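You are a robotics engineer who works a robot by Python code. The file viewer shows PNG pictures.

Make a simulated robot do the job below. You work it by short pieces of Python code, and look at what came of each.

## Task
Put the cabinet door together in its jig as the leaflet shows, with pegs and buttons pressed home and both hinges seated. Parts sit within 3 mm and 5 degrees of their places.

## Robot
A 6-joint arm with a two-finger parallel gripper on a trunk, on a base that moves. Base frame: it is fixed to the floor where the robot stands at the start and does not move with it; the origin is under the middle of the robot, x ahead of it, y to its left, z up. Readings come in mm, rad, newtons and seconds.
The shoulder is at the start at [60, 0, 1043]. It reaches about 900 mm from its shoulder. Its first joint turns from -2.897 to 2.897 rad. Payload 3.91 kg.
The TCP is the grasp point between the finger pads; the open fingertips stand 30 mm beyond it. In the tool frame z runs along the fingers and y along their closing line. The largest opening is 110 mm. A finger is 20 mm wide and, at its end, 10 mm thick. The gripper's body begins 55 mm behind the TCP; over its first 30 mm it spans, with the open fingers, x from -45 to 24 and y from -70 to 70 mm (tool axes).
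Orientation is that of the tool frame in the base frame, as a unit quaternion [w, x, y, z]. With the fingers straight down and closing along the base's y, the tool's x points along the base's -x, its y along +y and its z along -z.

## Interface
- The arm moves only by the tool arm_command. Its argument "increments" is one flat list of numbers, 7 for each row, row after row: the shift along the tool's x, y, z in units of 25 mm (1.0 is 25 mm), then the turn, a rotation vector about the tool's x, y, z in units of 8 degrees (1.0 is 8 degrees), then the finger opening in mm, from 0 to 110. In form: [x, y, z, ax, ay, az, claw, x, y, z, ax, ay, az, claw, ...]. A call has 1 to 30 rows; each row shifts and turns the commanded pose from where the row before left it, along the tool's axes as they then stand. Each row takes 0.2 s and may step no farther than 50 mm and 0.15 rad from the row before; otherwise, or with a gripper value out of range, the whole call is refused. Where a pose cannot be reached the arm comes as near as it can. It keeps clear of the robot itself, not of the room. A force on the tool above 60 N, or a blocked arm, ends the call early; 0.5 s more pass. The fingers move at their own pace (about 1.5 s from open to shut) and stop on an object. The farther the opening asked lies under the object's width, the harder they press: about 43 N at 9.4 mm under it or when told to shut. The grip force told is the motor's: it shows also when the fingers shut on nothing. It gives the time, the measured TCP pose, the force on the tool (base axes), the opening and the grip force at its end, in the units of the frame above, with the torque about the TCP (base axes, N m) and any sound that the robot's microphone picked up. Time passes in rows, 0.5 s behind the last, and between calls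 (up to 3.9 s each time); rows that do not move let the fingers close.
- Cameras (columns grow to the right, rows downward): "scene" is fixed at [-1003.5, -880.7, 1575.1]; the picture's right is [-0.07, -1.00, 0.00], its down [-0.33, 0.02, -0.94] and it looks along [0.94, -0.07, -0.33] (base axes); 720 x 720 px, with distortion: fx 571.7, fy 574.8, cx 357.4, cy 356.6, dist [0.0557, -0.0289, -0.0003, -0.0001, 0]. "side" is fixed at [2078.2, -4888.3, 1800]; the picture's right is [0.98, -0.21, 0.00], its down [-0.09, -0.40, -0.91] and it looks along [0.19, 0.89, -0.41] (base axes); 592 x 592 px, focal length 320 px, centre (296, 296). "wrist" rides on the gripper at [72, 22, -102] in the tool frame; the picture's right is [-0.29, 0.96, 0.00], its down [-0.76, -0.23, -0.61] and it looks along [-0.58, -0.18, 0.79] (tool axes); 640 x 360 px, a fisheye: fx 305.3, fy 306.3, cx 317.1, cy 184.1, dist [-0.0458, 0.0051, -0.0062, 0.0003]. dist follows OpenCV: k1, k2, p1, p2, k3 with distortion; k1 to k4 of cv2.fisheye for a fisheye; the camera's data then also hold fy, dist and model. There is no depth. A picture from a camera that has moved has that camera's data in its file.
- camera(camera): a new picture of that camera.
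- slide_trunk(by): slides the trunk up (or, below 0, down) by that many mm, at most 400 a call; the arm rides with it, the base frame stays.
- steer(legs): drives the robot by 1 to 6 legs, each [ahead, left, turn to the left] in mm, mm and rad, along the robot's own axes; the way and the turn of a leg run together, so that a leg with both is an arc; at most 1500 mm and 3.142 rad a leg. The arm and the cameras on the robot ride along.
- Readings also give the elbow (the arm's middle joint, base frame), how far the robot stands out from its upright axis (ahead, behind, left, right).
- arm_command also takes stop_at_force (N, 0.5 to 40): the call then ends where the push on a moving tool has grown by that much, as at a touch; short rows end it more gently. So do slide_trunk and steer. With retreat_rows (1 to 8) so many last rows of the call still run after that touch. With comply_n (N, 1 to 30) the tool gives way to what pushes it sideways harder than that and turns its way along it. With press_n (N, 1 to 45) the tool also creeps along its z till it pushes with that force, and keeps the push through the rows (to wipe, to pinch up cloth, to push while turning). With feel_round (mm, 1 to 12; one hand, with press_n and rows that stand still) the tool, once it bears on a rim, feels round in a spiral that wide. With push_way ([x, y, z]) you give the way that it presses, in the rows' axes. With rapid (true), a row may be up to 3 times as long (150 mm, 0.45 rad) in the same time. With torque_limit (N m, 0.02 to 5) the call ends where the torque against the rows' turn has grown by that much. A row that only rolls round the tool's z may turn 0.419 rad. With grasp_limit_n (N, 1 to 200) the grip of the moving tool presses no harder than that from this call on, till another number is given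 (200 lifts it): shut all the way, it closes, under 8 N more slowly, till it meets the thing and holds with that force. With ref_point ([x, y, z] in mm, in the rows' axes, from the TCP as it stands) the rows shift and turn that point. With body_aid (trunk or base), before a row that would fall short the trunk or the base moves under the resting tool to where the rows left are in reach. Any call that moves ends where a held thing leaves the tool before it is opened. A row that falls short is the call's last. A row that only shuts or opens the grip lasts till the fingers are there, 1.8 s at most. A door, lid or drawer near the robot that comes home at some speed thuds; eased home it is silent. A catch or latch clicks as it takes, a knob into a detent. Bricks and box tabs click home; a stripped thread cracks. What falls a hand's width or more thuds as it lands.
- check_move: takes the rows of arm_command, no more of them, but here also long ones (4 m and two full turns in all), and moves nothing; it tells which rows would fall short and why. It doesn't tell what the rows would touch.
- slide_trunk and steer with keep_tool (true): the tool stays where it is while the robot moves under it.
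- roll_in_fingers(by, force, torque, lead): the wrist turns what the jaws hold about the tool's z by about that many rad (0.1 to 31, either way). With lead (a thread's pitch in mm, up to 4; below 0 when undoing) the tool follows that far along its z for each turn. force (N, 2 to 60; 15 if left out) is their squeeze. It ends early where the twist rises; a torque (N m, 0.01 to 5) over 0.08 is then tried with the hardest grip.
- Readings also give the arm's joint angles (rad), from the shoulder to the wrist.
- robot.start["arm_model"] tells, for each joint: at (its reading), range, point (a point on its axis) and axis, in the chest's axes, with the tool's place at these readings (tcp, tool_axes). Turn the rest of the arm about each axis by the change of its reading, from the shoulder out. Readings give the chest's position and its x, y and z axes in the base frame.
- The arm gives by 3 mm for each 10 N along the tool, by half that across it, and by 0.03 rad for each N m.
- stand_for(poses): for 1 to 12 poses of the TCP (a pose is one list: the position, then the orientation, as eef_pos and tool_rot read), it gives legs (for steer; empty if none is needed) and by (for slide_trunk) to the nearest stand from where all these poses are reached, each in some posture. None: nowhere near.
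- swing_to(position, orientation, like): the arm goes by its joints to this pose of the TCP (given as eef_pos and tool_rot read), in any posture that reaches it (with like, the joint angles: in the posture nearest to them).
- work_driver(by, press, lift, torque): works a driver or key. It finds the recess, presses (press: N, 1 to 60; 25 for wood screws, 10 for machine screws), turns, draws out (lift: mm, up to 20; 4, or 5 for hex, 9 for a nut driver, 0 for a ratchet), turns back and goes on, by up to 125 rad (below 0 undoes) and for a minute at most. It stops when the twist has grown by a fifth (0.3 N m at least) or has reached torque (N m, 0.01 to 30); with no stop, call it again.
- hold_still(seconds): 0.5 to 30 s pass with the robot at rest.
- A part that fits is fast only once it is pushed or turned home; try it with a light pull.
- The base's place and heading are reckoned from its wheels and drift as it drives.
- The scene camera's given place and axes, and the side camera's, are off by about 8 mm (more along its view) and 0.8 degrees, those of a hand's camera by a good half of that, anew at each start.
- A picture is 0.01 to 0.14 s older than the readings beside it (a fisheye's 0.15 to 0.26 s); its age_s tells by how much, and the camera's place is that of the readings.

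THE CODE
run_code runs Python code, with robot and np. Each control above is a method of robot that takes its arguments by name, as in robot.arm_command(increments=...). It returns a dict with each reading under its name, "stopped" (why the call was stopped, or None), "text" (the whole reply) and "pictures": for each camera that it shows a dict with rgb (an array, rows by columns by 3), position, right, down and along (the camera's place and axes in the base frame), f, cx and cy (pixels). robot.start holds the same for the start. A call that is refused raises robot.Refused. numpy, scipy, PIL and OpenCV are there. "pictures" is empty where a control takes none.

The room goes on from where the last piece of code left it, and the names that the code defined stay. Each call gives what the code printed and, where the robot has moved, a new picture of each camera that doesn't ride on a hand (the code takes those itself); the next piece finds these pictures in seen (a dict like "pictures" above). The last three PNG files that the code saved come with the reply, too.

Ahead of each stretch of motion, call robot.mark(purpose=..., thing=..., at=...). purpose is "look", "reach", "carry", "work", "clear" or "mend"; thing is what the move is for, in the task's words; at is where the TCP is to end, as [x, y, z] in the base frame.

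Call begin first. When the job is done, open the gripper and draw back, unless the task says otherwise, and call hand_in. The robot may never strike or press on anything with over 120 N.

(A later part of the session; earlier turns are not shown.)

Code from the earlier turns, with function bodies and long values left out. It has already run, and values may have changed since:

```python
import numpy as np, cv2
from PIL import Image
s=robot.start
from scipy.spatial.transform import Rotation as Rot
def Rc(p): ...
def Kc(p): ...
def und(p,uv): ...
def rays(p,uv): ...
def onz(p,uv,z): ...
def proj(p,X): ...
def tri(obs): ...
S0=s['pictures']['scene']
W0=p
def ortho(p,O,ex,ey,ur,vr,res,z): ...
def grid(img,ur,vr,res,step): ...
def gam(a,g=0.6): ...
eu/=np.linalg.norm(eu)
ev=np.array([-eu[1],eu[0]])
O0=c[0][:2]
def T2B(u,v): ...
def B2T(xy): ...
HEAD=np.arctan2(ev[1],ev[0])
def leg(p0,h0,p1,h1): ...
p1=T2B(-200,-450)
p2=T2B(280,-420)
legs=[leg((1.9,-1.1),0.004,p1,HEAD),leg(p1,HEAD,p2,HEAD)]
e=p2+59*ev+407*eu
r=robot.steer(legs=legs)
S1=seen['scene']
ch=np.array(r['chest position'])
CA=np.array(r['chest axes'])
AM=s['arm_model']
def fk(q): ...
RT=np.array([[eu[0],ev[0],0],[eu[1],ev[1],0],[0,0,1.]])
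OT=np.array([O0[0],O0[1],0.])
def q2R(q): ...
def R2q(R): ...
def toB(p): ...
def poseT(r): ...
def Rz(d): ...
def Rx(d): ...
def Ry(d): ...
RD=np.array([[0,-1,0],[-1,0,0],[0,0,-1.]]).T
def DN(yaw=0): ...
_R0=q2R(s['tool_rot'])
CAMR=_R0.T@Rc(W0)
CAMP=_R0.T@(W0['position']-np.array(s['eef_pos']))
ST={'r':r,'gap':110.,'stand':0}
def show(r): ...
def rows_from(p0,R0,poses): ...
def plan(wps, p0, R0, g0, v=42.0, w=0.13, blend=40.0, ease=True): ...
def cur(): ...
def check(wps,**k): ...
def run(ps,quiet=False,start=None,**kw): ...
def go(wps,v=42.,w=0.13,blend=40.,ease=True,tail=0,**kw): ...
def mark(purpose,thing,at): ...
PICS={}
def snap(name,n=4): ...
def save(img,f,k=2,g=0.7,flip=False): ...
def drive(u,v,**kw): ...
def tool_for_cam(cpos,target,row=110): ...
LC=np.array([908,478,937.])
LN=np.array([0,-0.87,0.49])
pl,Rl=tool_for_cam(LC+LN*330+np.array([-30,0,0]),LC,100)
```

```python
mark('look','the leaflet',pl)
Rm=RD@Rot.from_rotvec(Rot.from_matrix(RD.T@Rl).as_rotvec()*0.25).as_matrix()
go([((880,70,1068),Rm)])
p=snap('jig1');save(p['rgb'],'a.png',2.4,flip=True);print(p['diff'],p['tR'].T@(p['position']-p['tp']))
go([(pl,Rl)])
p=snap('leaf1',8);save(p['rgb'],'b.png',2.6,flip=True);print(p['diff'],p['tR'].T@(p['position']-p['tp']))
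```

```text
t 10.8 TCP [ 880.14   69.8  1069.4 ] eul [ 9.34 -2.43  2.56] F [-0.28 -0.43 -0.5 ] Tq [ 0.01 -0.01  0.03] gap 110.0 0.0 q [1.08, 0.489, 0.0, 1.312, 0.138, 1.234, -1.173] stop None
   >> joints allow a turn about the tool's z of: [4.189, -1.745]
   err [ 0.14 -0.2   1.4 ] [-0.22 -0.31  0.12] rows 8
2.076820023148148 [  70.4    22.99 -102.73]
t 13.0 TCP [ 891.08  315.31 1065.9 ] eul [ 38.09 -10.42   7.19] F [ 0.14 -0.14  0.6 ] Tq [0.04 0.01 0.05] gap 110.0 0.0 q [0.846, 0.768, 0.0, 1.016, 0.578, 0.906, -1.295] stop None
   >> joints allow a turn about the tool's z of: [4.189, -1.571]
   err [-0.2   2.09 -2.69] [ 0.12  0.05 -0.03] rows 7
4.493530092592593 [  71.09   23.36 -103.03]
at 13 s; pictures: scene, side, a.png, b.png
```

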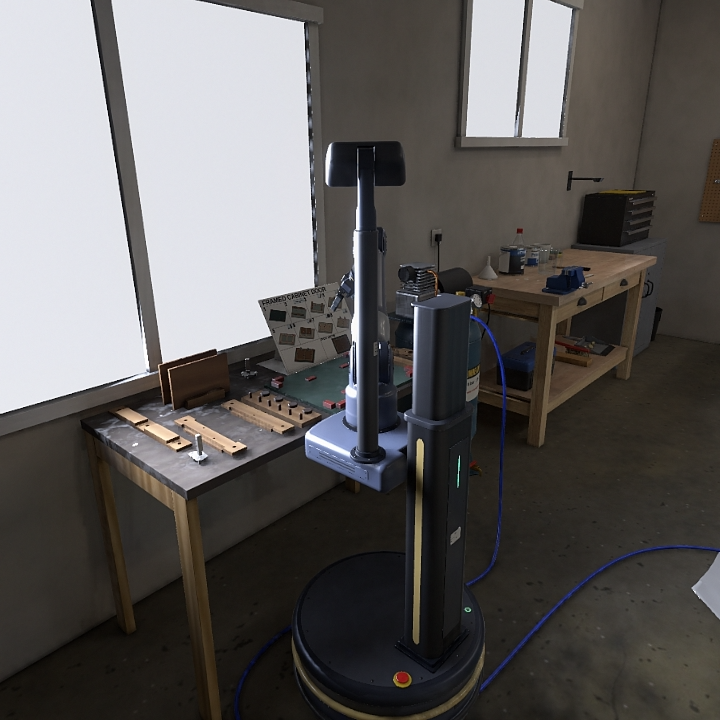

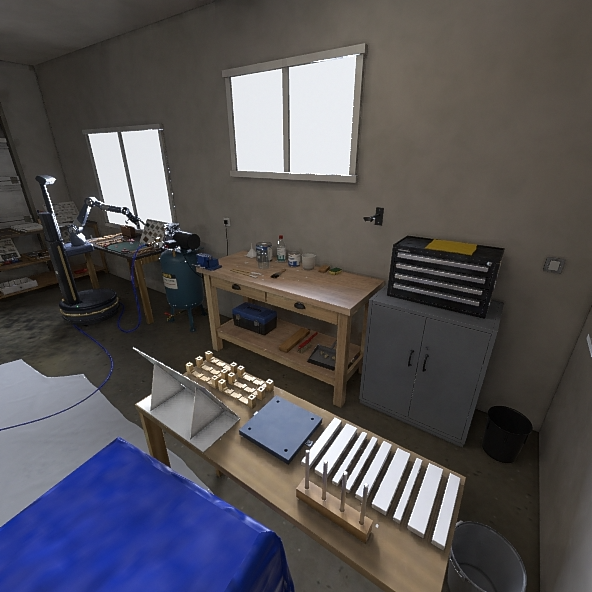

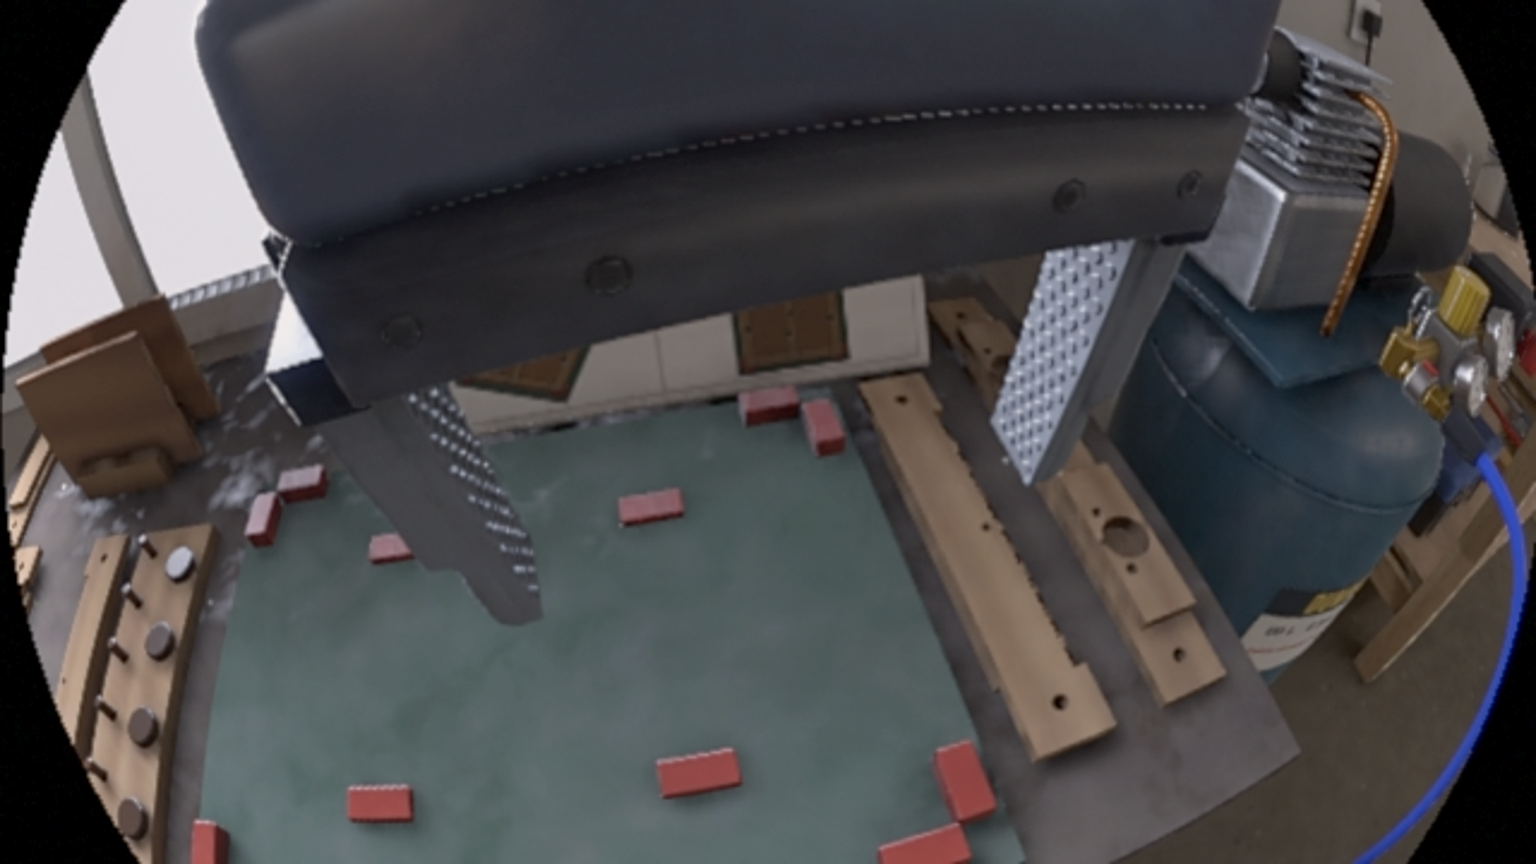

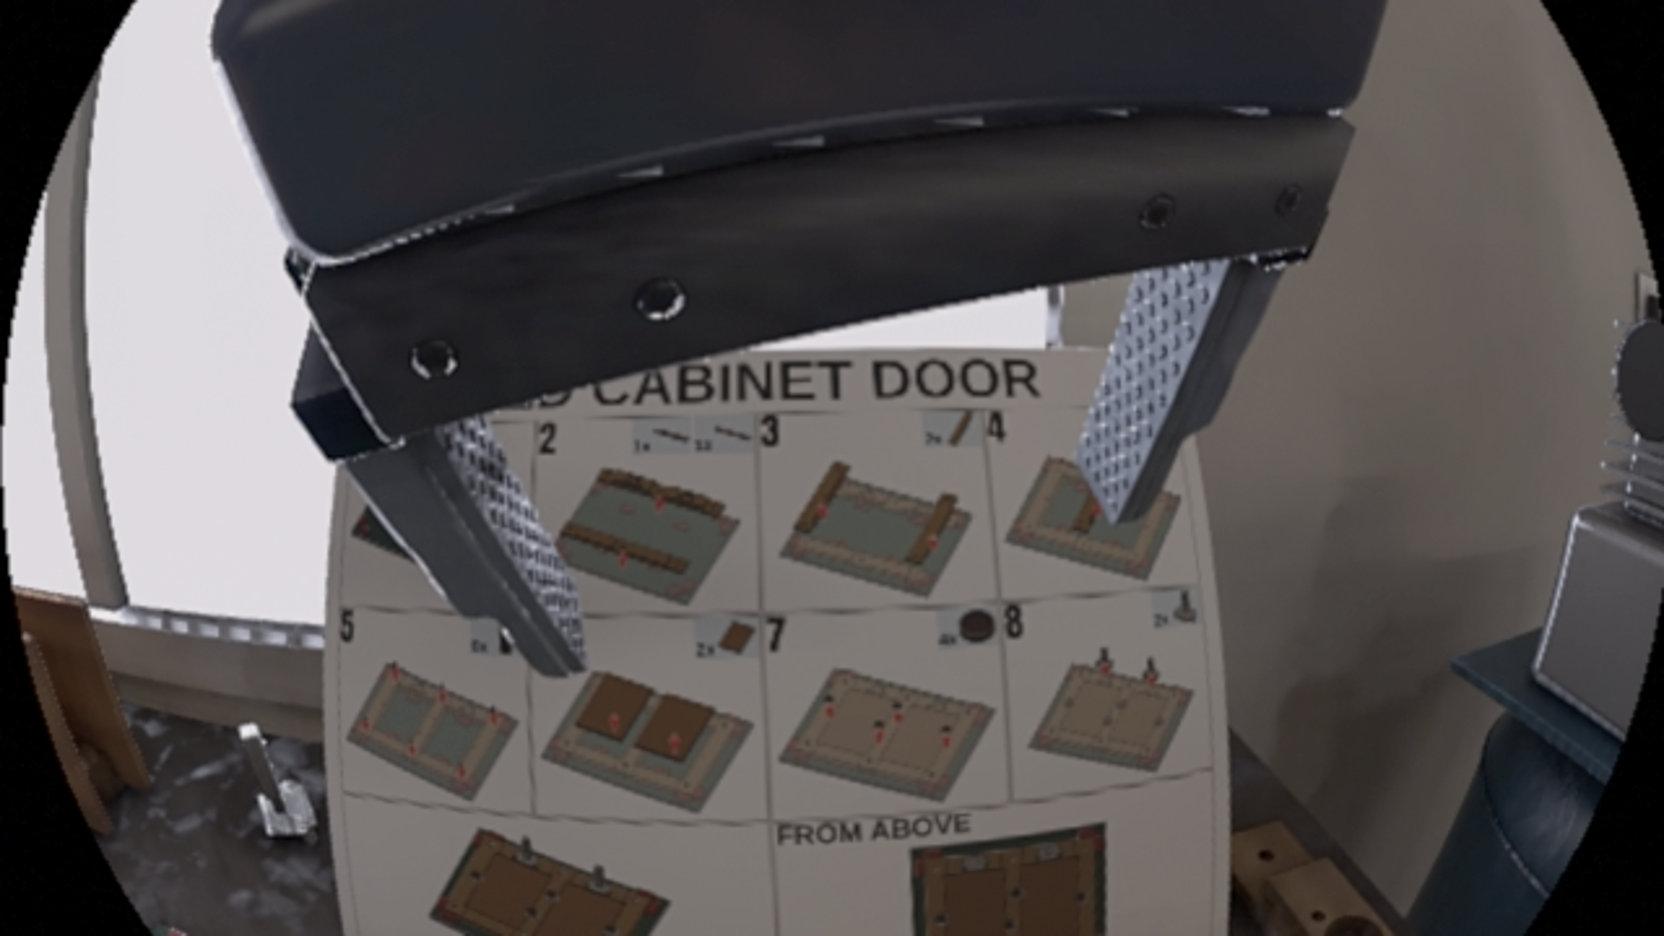

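```python
p=snap('leaf1',16)
im=p['rgb'][::-1,::-1]
def st(a,lo=0.5,hi=99.5):
    a=a.astype(float);l,h=np.percentile(a,[lo,hi]);return (np.clip((a-l)/(h-l),0,1)*255).astype(np.uint8)
save(st(im[150:320,200:480]),'a.png',6,0.8)
save(st(im[230:360,125:400]),'b.png',6,0.8)
for i in range(3):
    w=robot.camera(camera='wrist');print(w['pictures']['wrist']['position'],w['pictures']['wrist']['along'].round(4).tolist(),w['text'],w['taken'] if not isinstance(w['taken'],dict) else w['taken'].keys())
def fkT(r):
    t,R,_=fk(r['joint angles']);CA=np.array(r['chest axes']).T
    return RT.T@(CA@t+np.array(r['chest position'])-OT),RT.T@CA@R
print(fkT(ST['r'])[0],cur()[0],p['position']-p['tR']@np.array([72,22,-102]))
print(ST['r']['text'])
```

```text
[  999.  -1042.9  1098.3] [0.7627, 0.6041, -0.2308] taken 
[  999.  -1042.9  1098.3] [0.7627, 0.6041, -0.2308] taken 
[  999.  -1042.9  1098.3] [0.7627, 0.6041, -0.2308] taken 
[ 890.19  316.18 1067.19] [ 891.08  315.31 1065.9 ] [ 889.49  315.19 1067.01]
t: 13.0
eef_pos: [1096.6, -967.8, 1065.9]
tool_rot: [0.33, -0.436, 0.835, 0.064]
ft_force: [0.0, -0.2, 0.6]
wrist_torque: [0.04, -0.02, 0.05]
finger_gap: 110.0
grasp_force: 0.0
joint angles: [0.846, 0.768, 0.0, 1.016, 0.578, 0.906, -1.295]
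elbow: [673.2, -1023.8, 1324.9]
joints allow a turn about the tool's z of: [4.189, -1.571]
trunk travel left (down, up): [-483.0, 107.0]
robot x, y, heading: [395.7, -1049.9, 0.771]
stands out: [591.0, 296.0, 296.0, 498.0]
chest position: [400.4, -1047.8, 1044.2]
chest axes: [[0.7176, 0.6965, -0.0006], [-0.6965, 0.7176, 0.0006], [0.0009, 0.0, 1.0]]
at 13 s; pictures: a.png, b.png
```

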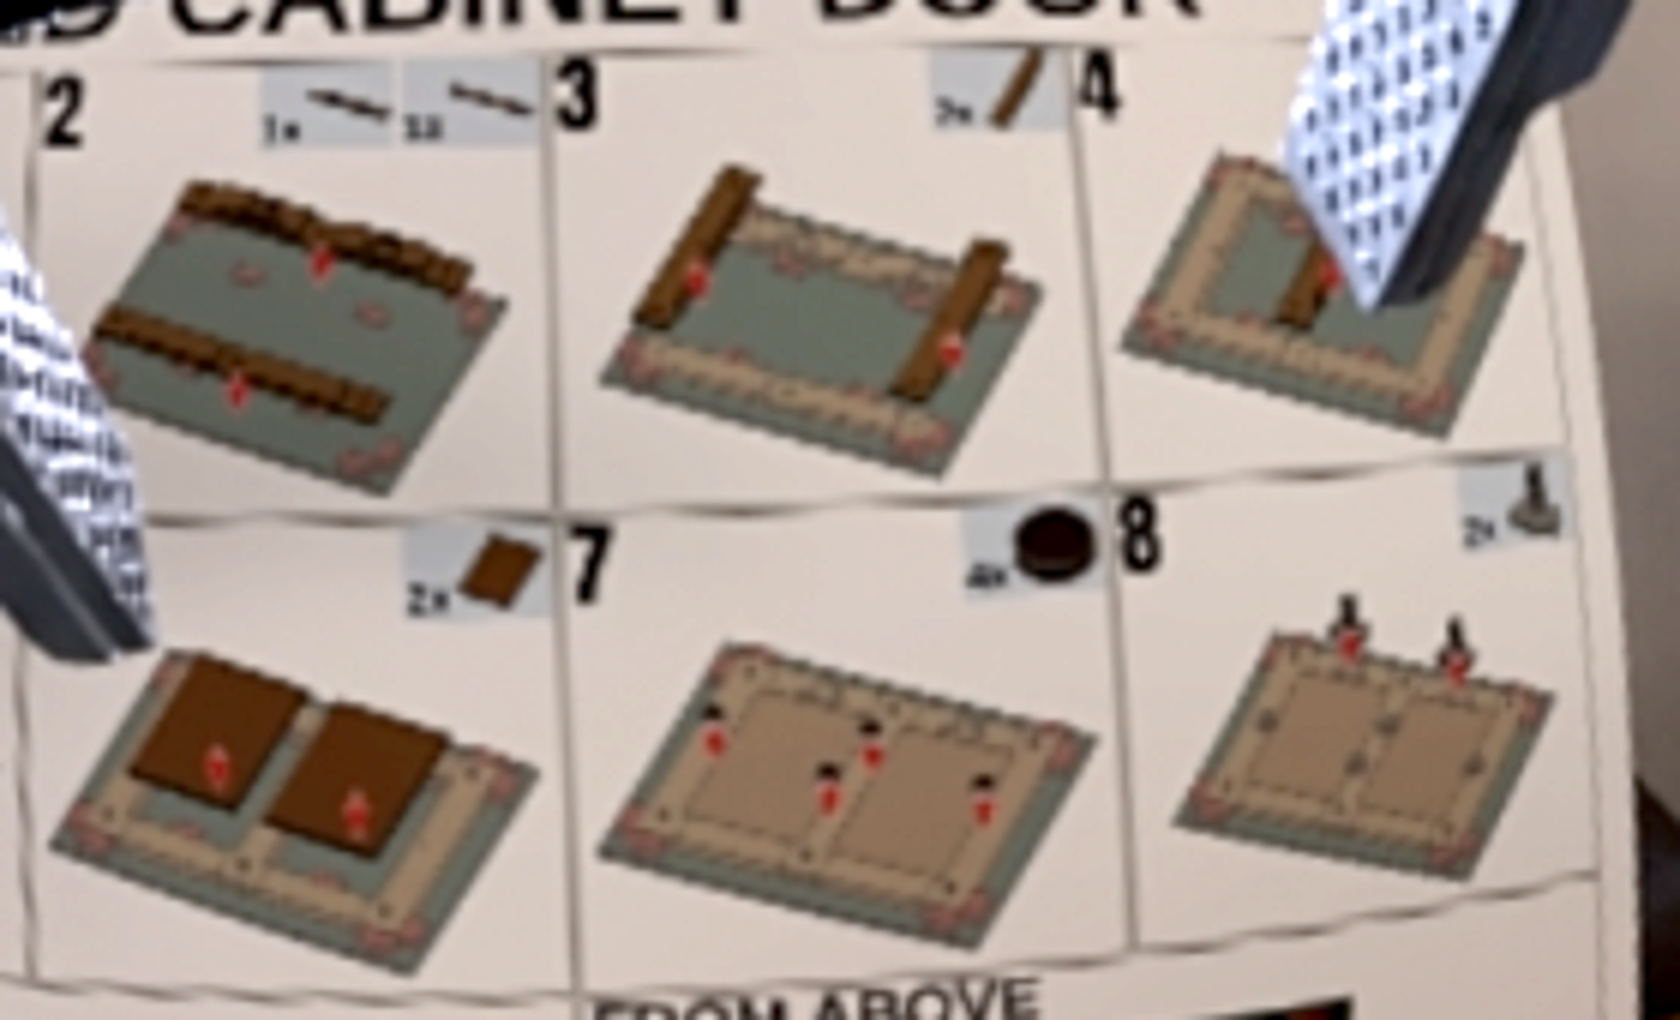

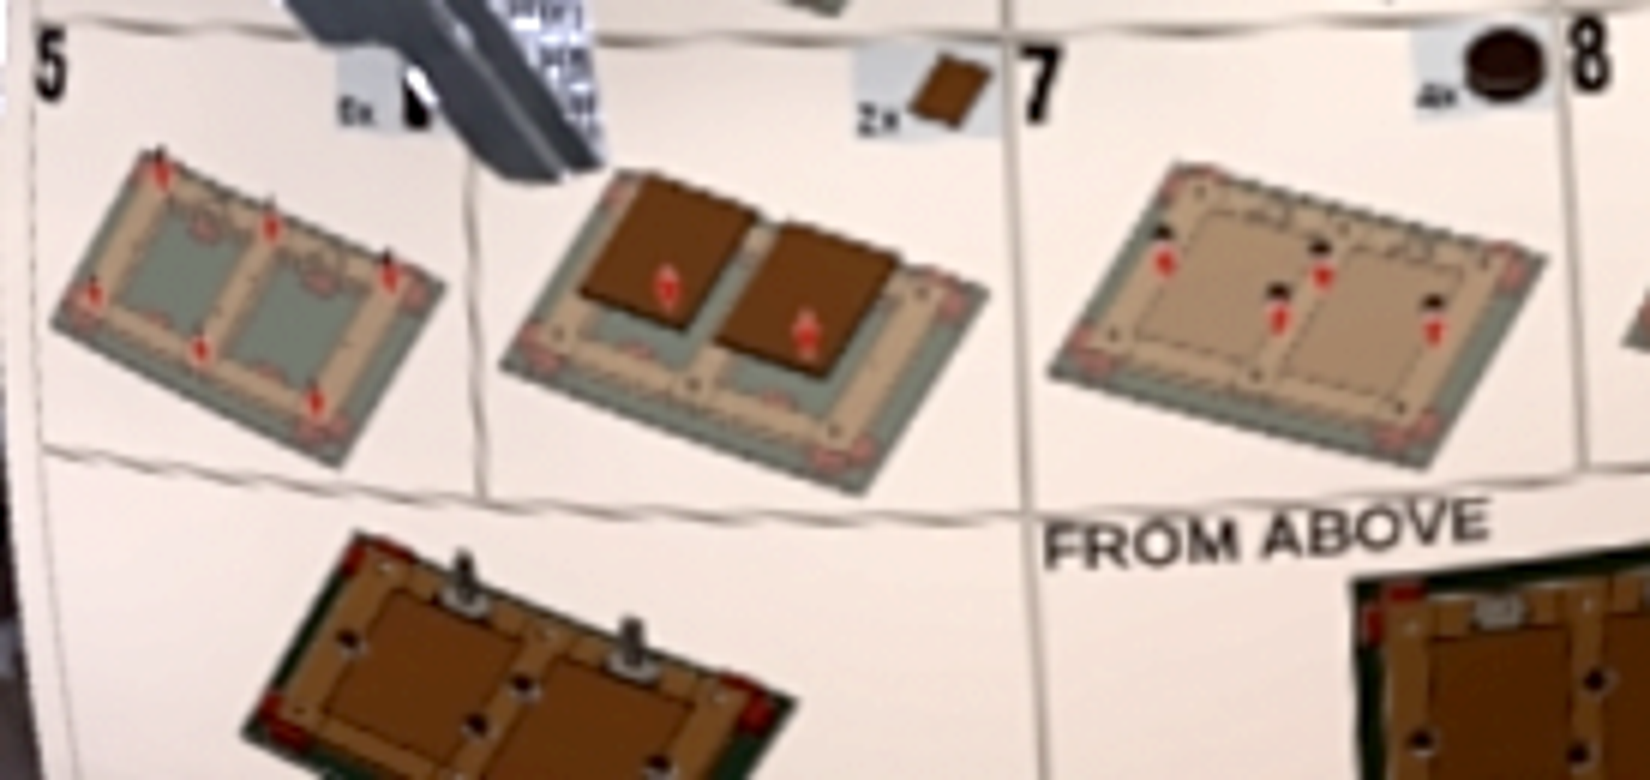

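```python
def snapshow(name,f,k=2.4,g=0.7,flip=True,n=6):
    p=snap(name,n);save(p['rgb'],f,k,g,flip);a=fkT(ST['r'])[0];b=cur()[0];c=p['position']-p['tR']@np.array([72,22,-102])
    p['fk']=a;print(name,'fk-cam',a-c,'eef-cam',b-c);return p
mark('reach','the plain stile',(115,375,830))
R1=Rz(8)@Rx(15)@RD
go([((850,270,1030),R1)])
p=snapshow('jig2','a.png')
go([((700,215,1025),DN(8))])
p=snapshow('jig3','b.png')
go([((400,250,1025),DN(0))])
p=snapshow('mid1','c.png')
```

```text
t 14.4 TCP [ 848.84  267.24 1032.9 ] eul [14.9   0.11  7.97] F [0.27 0.85 0.1 ] Tq [0.01 0.04 0.03] gap 110.0 0.1 q [0.784, 0.777, 0.0, 0.979, 0.223, 1.234, -0.984] stop None
   >> joints allow a turn about the tool's z of: [3.84, -1.92]
   err [-1.16 -2.76  2.9 ] [-0.11  0.09 -0.03] rows 5
jig2 fk-cam [0.32 2.75 1.57] eef-cam [-0.5   1.1  -0.61]
t 15.9 TCP [ 702.12  216.14 1022.2 ] eul [ 0.36 -0.05  7.86] F [-0.64  0.2  -0.3 ] Tq [-0.01 -0.01 -0.01] gap 110.0 0.1 q [0.543, 0.527, 0.0, 1.396, 0.002, 1.213, -0.684] stop None
   >> joints allow a turn about the tool's z of: [3.665, -2.269]
   err [ 2.12  1.14 -2.8 ] [ 0.36  0.   -0.14] rows 5
jig3 fk-cam [-0.23  2.14  1.18] eef-cam [ 0.35  0.41 -1.27]
t 18.9 TCP [ 399.58  249.26 1026.2 ] eul [-0.3  -0.12  0.32] F [0.56 0.71 1.1 ] Tq [-0.01 -0.    0.  ] gap 110.0 0.0 q [-0.147, 0.452, 0.0, 1.494, -0.002, 1.199, 0.14] stop None
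   >> joints allow a turn about the tool's z of: [2.793, -3.142]
   err [-0.42 -0.74  1.2 ] [-0.3  -0.13  0.32] rows 9
mid1 fk-cam [ 0.09 -0.35  1.68] eef-cam [ 0.69  0.51 -0.07]
at 19 s; pictures: scene, side, a.png, b.png, c.png
```

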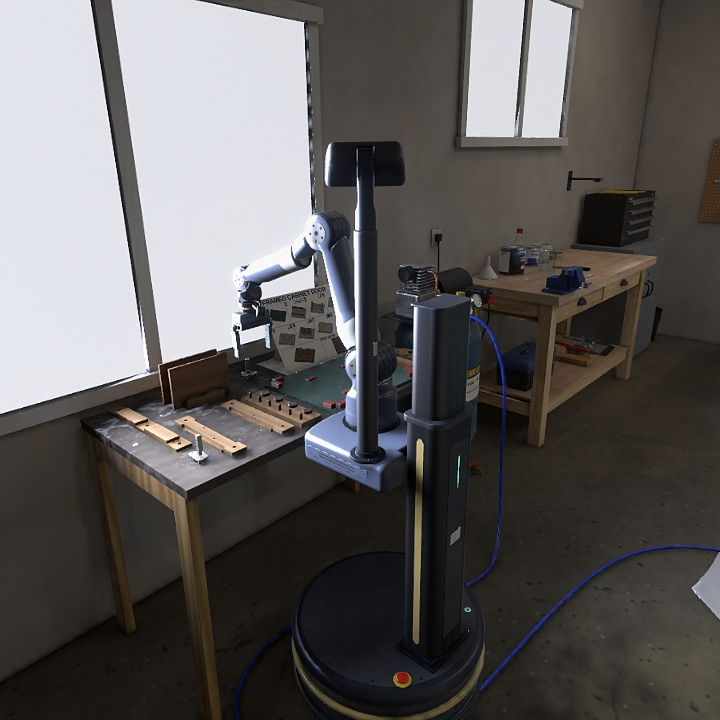

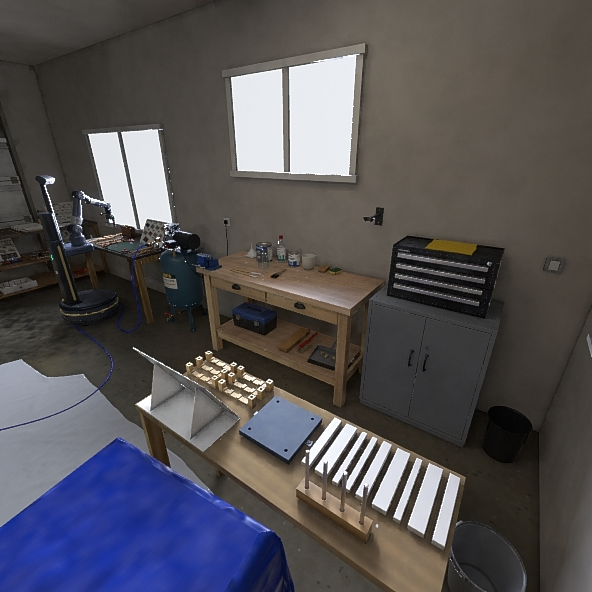

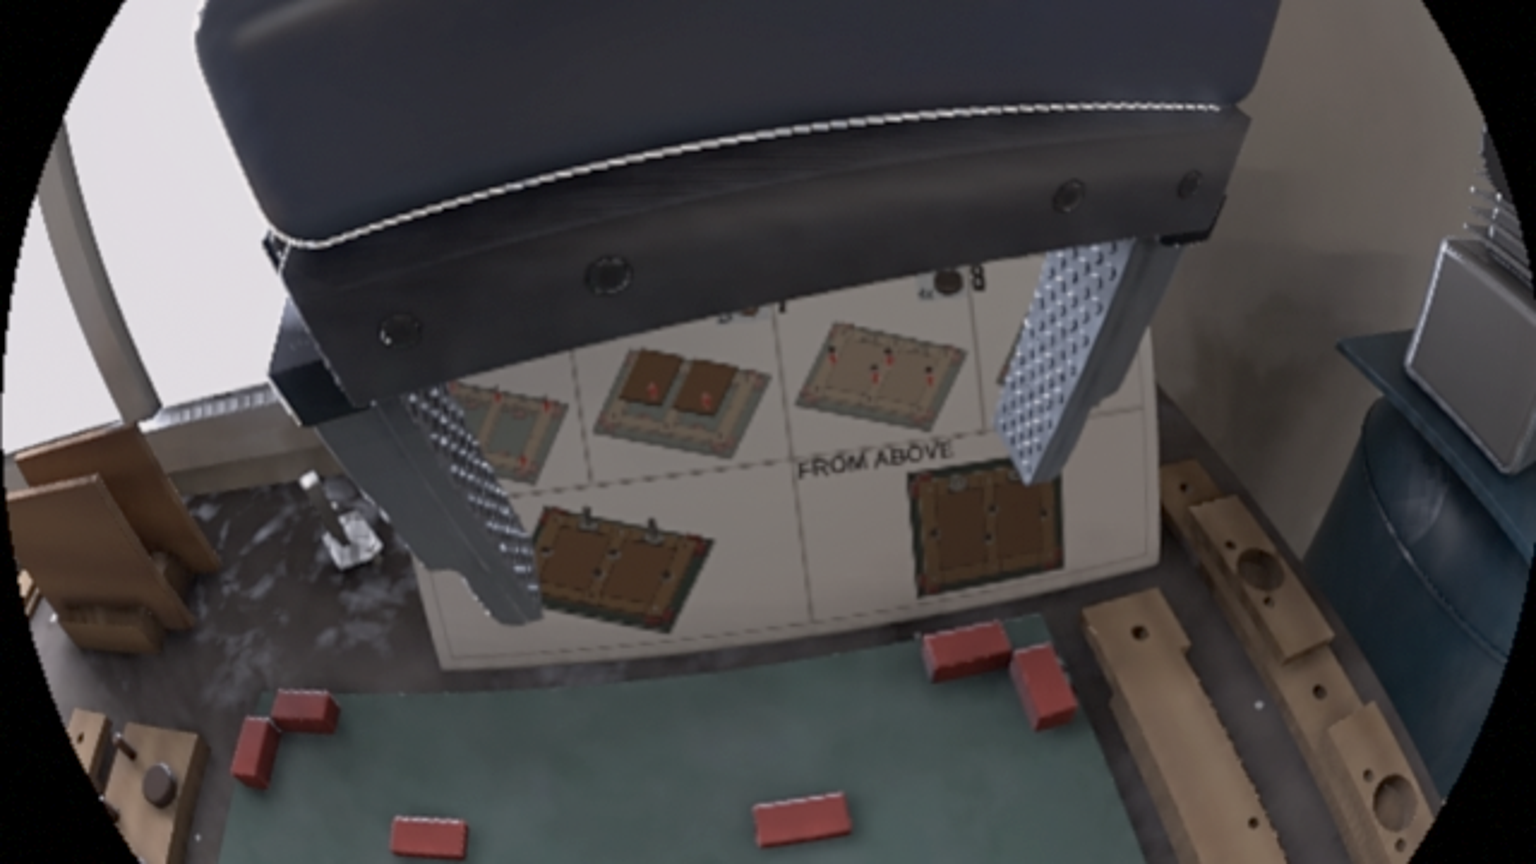

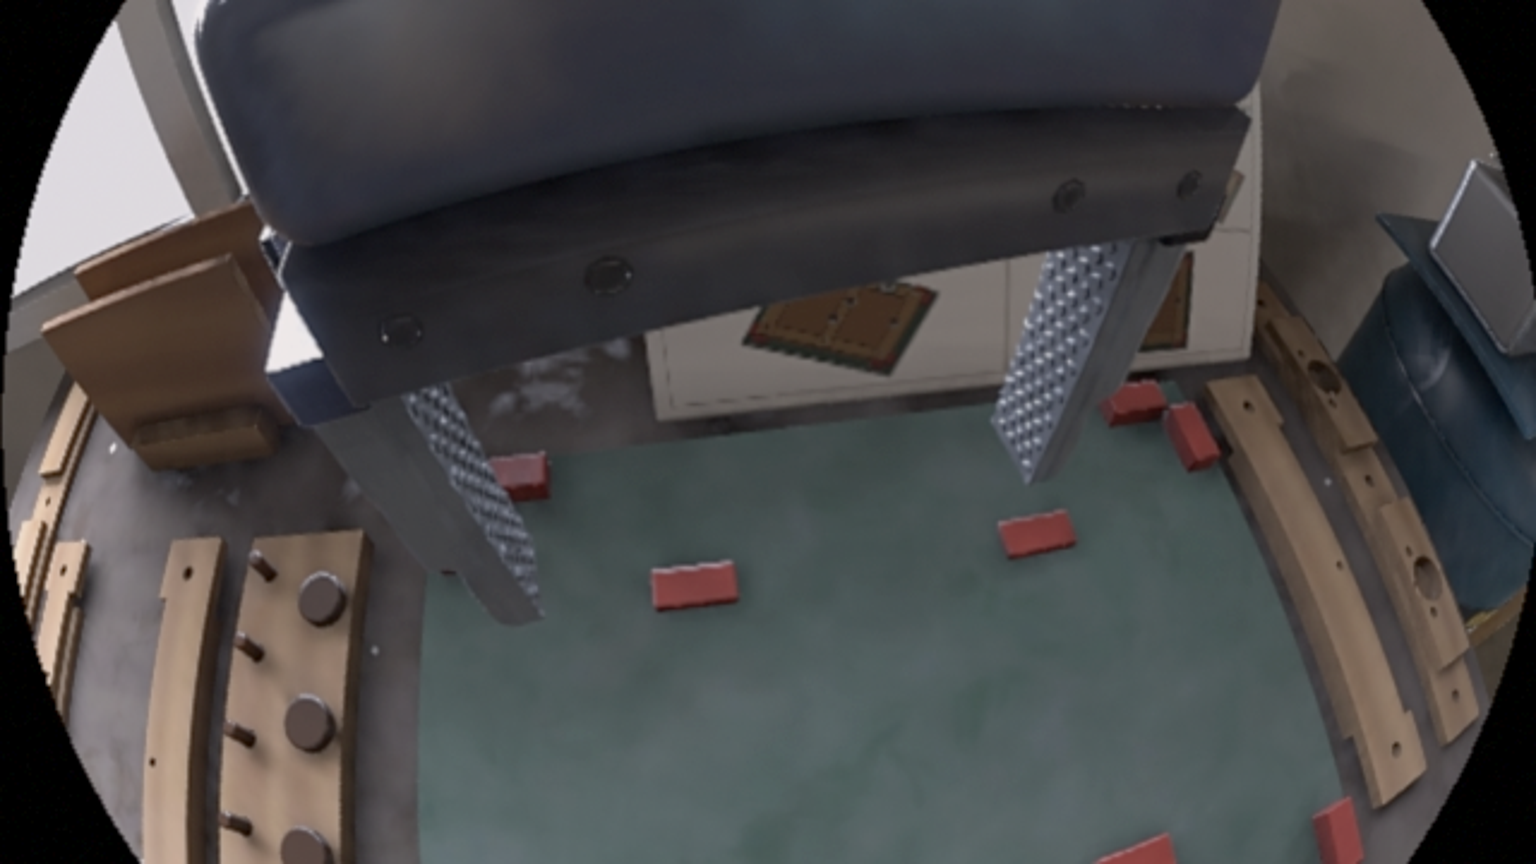

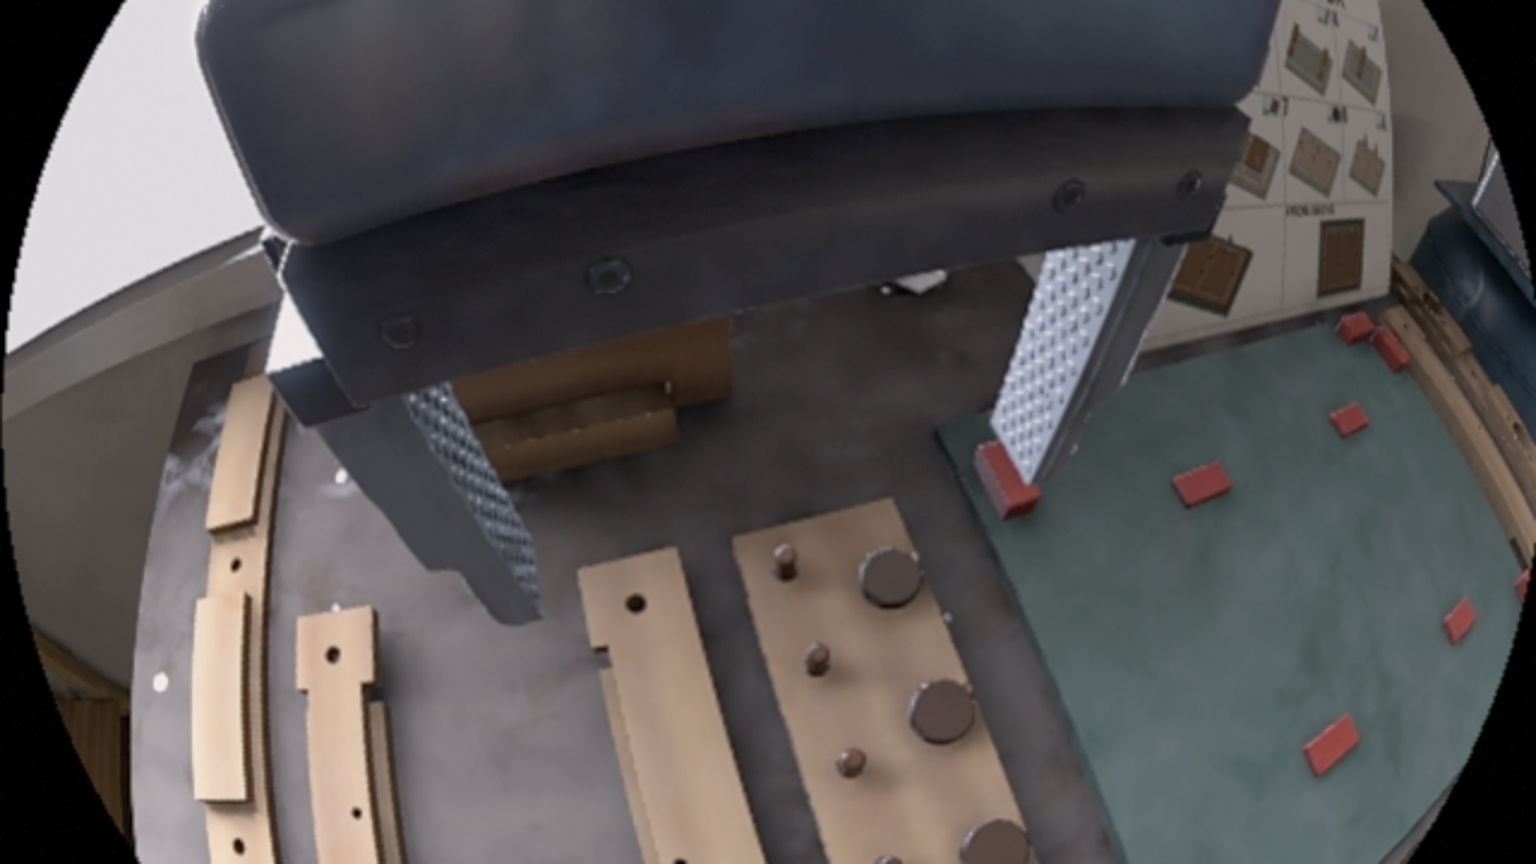

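```python
go([((230,320,1005),DN(0))])
p=snapshow('mid2','a.png')
go([((125,365,925),DN(0))])
p=snapshow('st1','b.png')
save(st(PICS['jig2']['rgb'][::-1,::-1][180:275,215:455]),'c.png',7,0.7)
```

```text
t 20.6 TCP [ 227.65  319.72 1006.1 ] eul [-0.09 -0.21  0.21] F [-0.07 -0.07  0.8 ] Tq [0.01 0.02 0.  ] gap 110.0 0.0 q [-0.44, 0.773, 0.0, 1.051, 0.0, 1.318, 0.433] stop None
   >> joints allow a turn about the tool's z of: [2.443, -3.316]
   err [-2.35 -0.28  1.1 ] [-0.09 -0.21  0.21] rows 6
mid2 fk-cam [-0.39  0.54  0.77] eef-cam [-0.17  1.3   0.63]
t 22.2 TCP [125.5  366.44 927.2 ] eul [ 0.09  0.21 -0.3 ] F [-0.21  0.07  0.  ] Tq [-0.    0.01 -0.02] gap 110.0 0.0 q [-0.553, 1.122, 0.0, 0.646, 0.0, 1.368, 0.555] stop None
   >> joints allow a turn about the tool's z of: [2.443, -3.491]
   err [0.5  1.44 2.2 ] [ 0.09  0.21 -0.3 ] rows 5
st1 fk-cam [-0.31  0.15  1.01] eef-cam [-0.34  0.76  0.47]
at 22 s; pictures: scene, side, a.png, b.png, c.png
```

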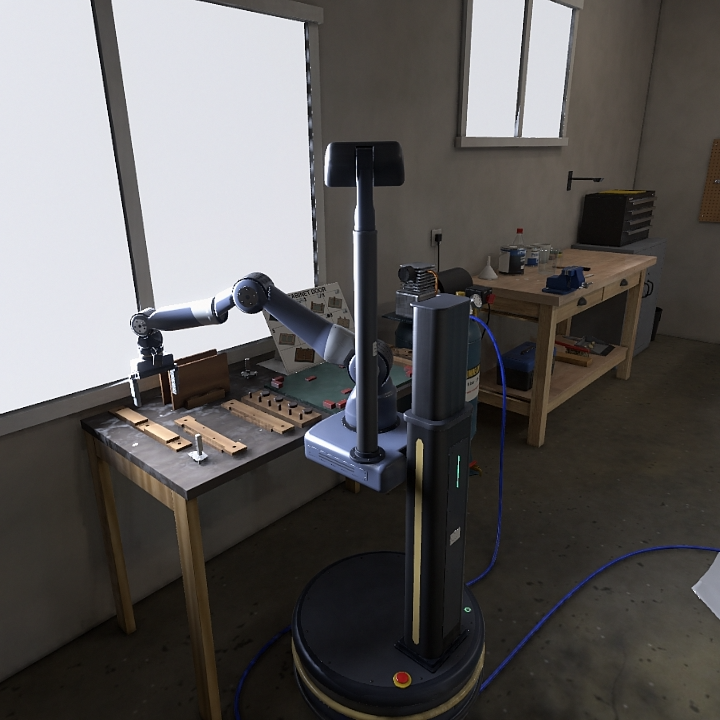

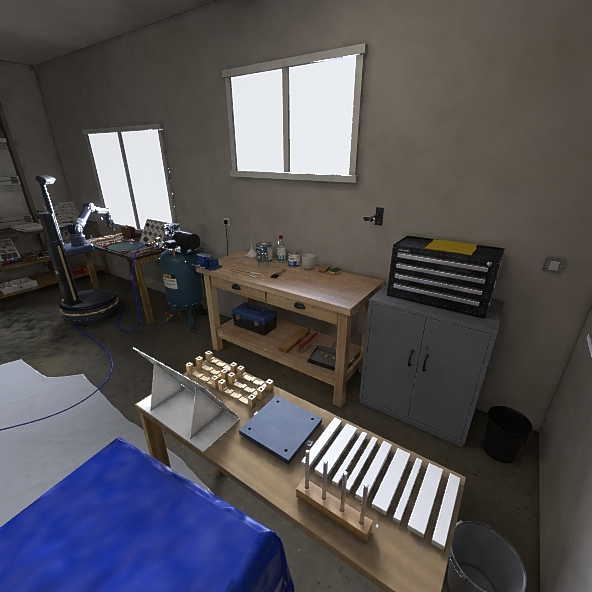

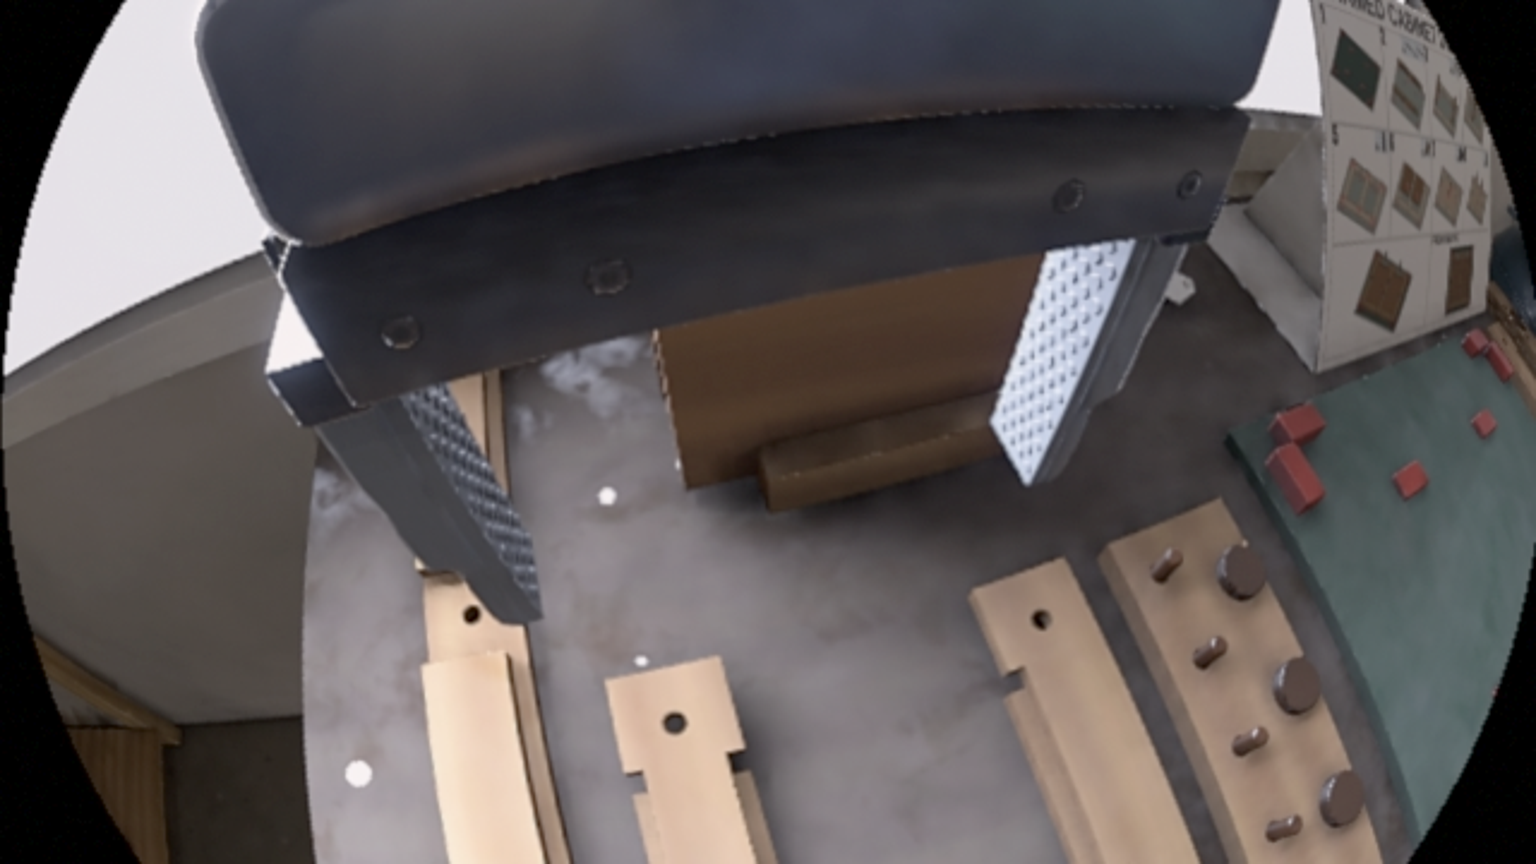

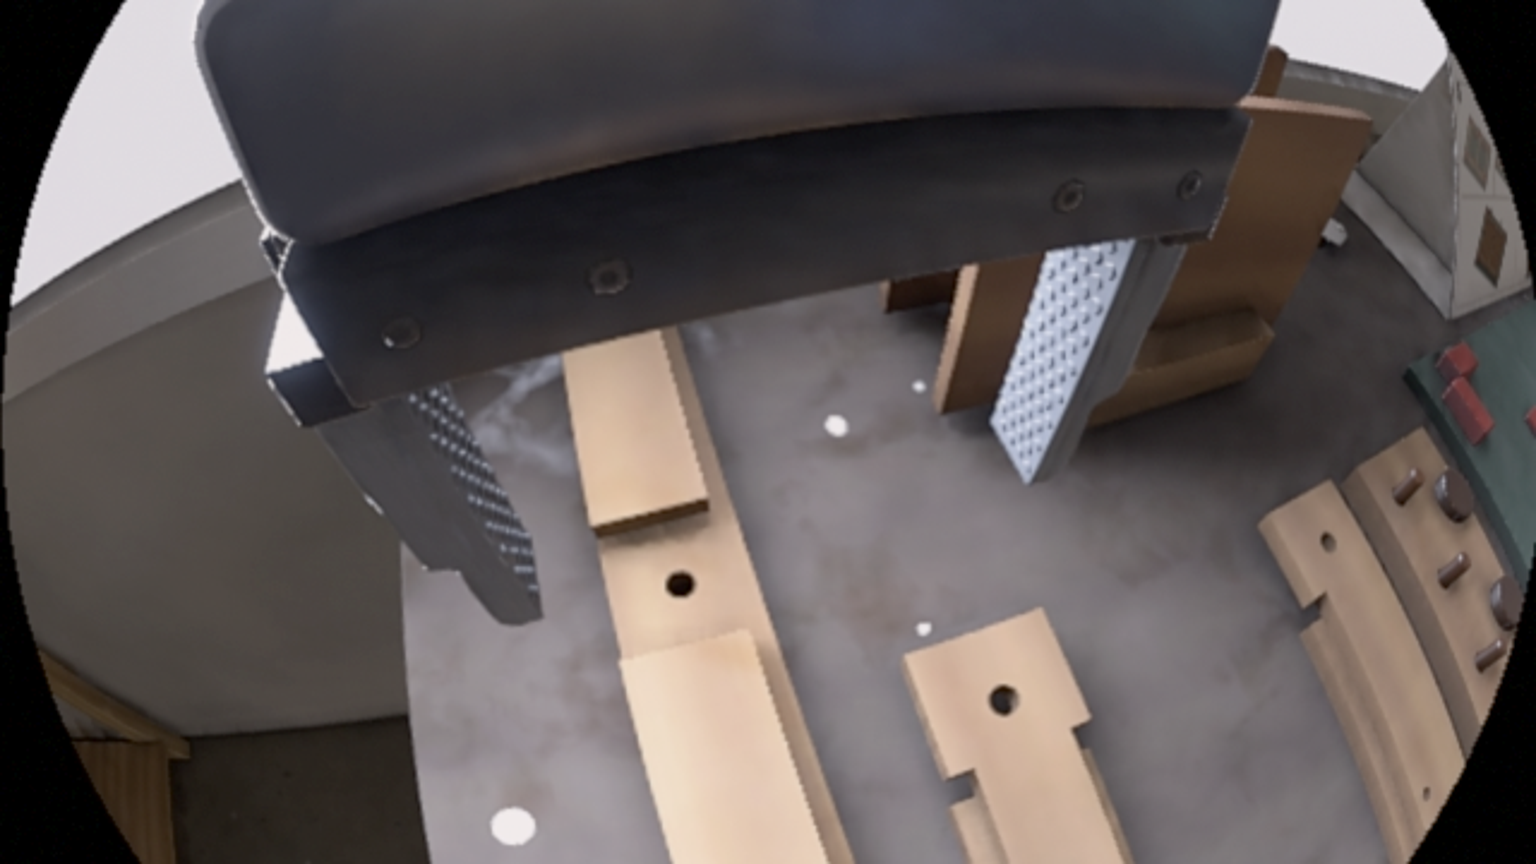

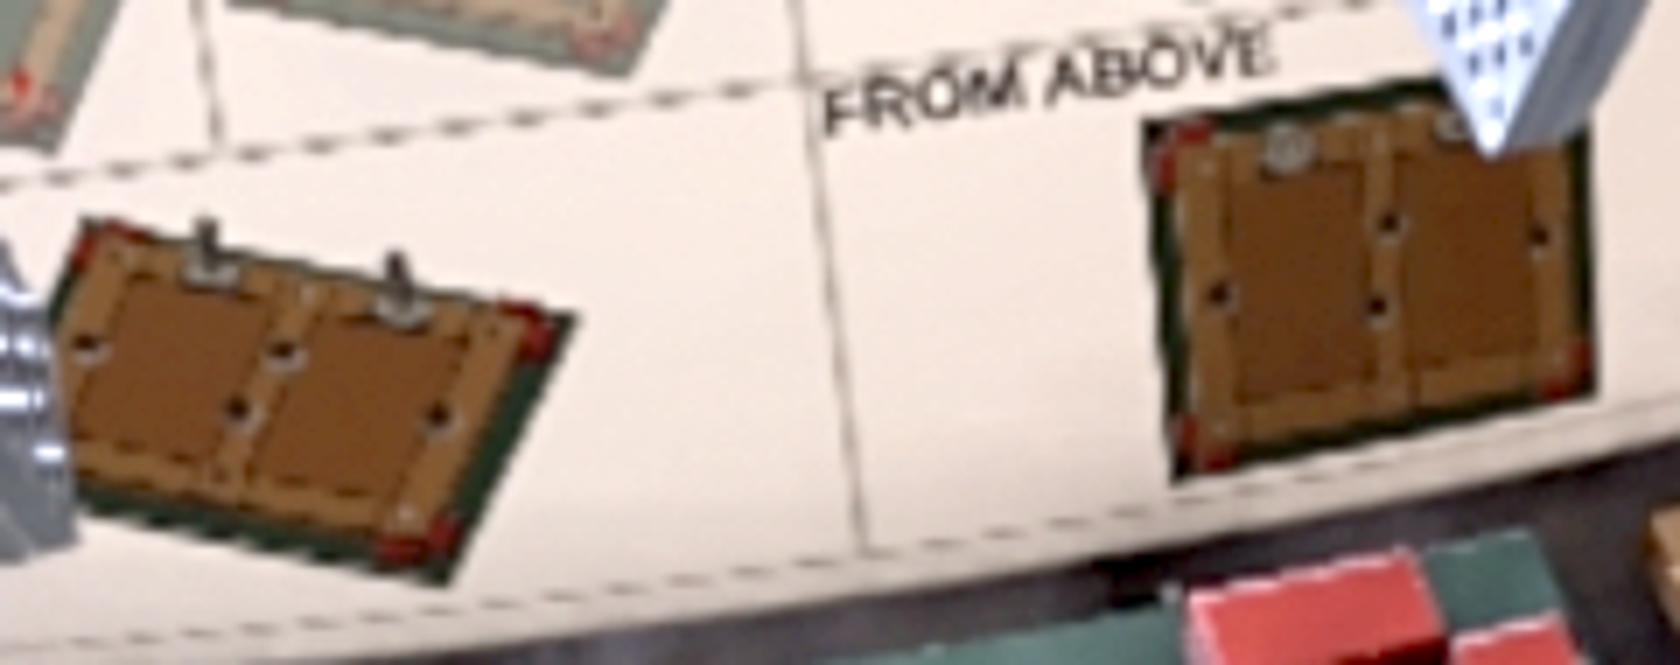

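```python
def F(X,Y,k=2.4): return (639.5-X/k,359.5-Y/k)
def iF(uv,k=2.4): uv=np.array(uv);return np.stack([(639.5-uv[...,0])*k,(359.5-uv[...,1])*k],-1)
OBS={
'spotA':{'mid1':(160.5,682),'mid2':(358,773),'st1':(513,826)},
'spotB':{'mid1':(341,476),'mid2':(607,495.5),'st1':(836,426)},
'spotC':{'mid2':(641.5,661),'st1':(924,628.5)},
'spotD':{'mid1':(947,618),'jig3':(374.5,651),'jig2':(198,837)},
'spotE':{'jig2':(1259,705),'jig3':(1327,482)},
'PS_mid':{'mid1':(235.5,565),'mid2':(471.5,614),'st1':(680,584)},
'MU_far':{'mid1':(333,654),'mid2':(675,722),'st1':(1003.5,700),'jig3':(63,570)},
'LR_far':{'mid1':(635.5,603),'mid2':(1041,619.5),'st1':(1328,542),'jig3':(187,573),'jig1':(103,557),'jig2':(80,738)},
'RR_far':{'jig1':(902,399),'jig2':(1139,633),'jig3':(1247.5,406)},
'RR_near':{'jig1':(1060,702),'jig3':(1396,748)},
'RR_btn':{'jig1':(986,526),'jig2':(1253,823),'jig3':(1339,565)},
'LR_btn':{'jig3':(152,762),'st1':(1426.5,793)},
'HS_mid':{'jig2':(1319,691),'jig3':(1369,480)},
'HS_far':{'jig1':(960,316),'jig2':(1184,486),'leaf1':(1266*2.4/2.6,856*2.4/2.6)},
'HS_near':{'jig1':(1178,655),'jig3':(1456,695)},
'B1':{'jig1':(179,564),'jig2':(159,783),'jig3':(321,598),'mid1':(889,577),'mid2':(1243,570)},
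'B2':{'jig1':(159,640),'jig3':(308,722),'mid1':(941,711),'mid2':(1298,685)},
'LF_bl':{'jig2':(443,668),'jig3':(657,420),'mid2':(1317,372),'st1':(1452,320)},
'LF_br':{'jig1':(930,364),'jig2':(1161,563),'jig3':(1250,357)},
'PB_fl':{'jig3':(254,538),'mid1':(734,537),'mid2':(1108,546)},
'PB_fr':{'jig3':(361,531),'mid1':(893,498),'mid2':(1221,499),'st1':(1423,428)},
'MU_fl':{'mid1':(297,616),'mid2':(606,680),'st1':(905,656)},
'MU_fr':{'mid1':(373,606),'mid2':(720,656),'st1':(1042,608)},
}
for n,o in OBS.items(): print(n,*tri([(PICS[k],F(*v)) for k,v in o.items()]))
# nominal mount from the given data
Ms=[(p['tR'].T@p['R0']) for p in PICS.values()];CAMR=Rot.from_matrix(Ms).mean().as_matrix()
print([np.degrees(Rot.from_matrix(CAMR.T@m).as_rotvec()) for m in Ms]);print(CAMR.T.round(4).tolist())
CAMP=np.array([72,22,-102.])
tc=dict(W0);tc.update(position=CAMP,right=CAMR[:,0],down=CAMR[:,1],along=CAMR[:,2])
print(iF(proj(tc,[(-10,-55,30),(10,-55,30),(10,55,30),(-10,55,30),(10,65,30),(0,0,0),(0,0,30)])))
save(PICS['st1']['rgb'][::-1,::-1][90:220,390:500],'a.png',9,0.7)
save(PICS['jig2']['rgb'][::-1,::-1][150:280,120:250],'b.png',9,0.7)
```

```text
spotA [ 25.98 334.97 790.28] [0.86, 1.31, 0.45]
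spotB [179.64 457.01 792.26] [0.43, 1.17, 1.17]
spotC [178.8  364.02 794.99] [1.06, 1.06]
spotD [498.32 273.6  798.03] [3.37, 2.65, 4.72]
spotE [1081.83  272.23  806.54] [3.53, 3.53]
PS_mid [102.99 402.91 800.99] [0.38, 1.24, 1.26]
MU_far [188.11 327.09 812.09] [0.98, 0.77, 0.88, 1.1]
LR_far [353.76 319.94 814.01] [1.93, 1.09, 2.76, 0.96, 2.82, 7.24]
RR_far [1033.99  336.52  816.02] [4.45, 5.89, 3.23]
RR_near [1040.08   93.18  811.84] [0.28, 0.28]
RR_btn [1042.37  212.88  818.11] [3.74, 4.76, 3.28]
LR_btn [344.99 196.69 813.17] [0.97, 0.97]
HS_mid [1113.26  259.15  818.55] [3.3, 3.3]
HS_far [1133.64  440.22  804.68] [1.97, 8.67, 7.05]
HS_near [1131.77   94.09  803.94] [0.2, 0.2]
B1 [472.39 297.6  817.19] [2.22, 5.57, 1.36, 2.11, 1.38]
B2 [471.9  229.71 815.47] [0.91, 0.66, 0.7, 0.83]
LF_bl [662.85 398.9  800.63] [6.01, 1.48, 2.14, 3.09]
LF_br [1079.58  384.94  802.93] [3.37, 5.99, 3.97]
PB_fl [407.87 344.24 809.79] [0.63, 1.65, 1.1]
PB_fr [491.3  342.68 810.88] [1.4, 1.1, 0.65, 1.13]
MU_fl [163.93 352.72 812.44] [0.9, 1.32, 0.42]
MU_fr [214.25 351.55 811.15] [0.52, 1.41, 1.05]
[array([-0.02,  0.06, -0.05]), array([ 0.1 , -0.01, -0.04]), array([-0.06,  0.06, -0.04]), array([ 0.11, -0.09,  0.05]), array([ 0.  , -0.18,  0.04]), array([0.04, 0.17, 0.09]), array([-0.18, -0.02, -0.04])]
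[[-0.29, 0.957, -0.0002], [-0.7595, -0.2303, -0.6084], [-0.5823, -0.1763, 0.7936]]
[[ 986.91  422.26]
 [1025.28  491.11]
 [ 525.06  626.57]
 [ 513.62  541.85]
 [ 479.93  636.04]
 [ 774.86  434.36]
 [ 774.7   520.66]]
at 22 s; pictures: a.png, b.png
```

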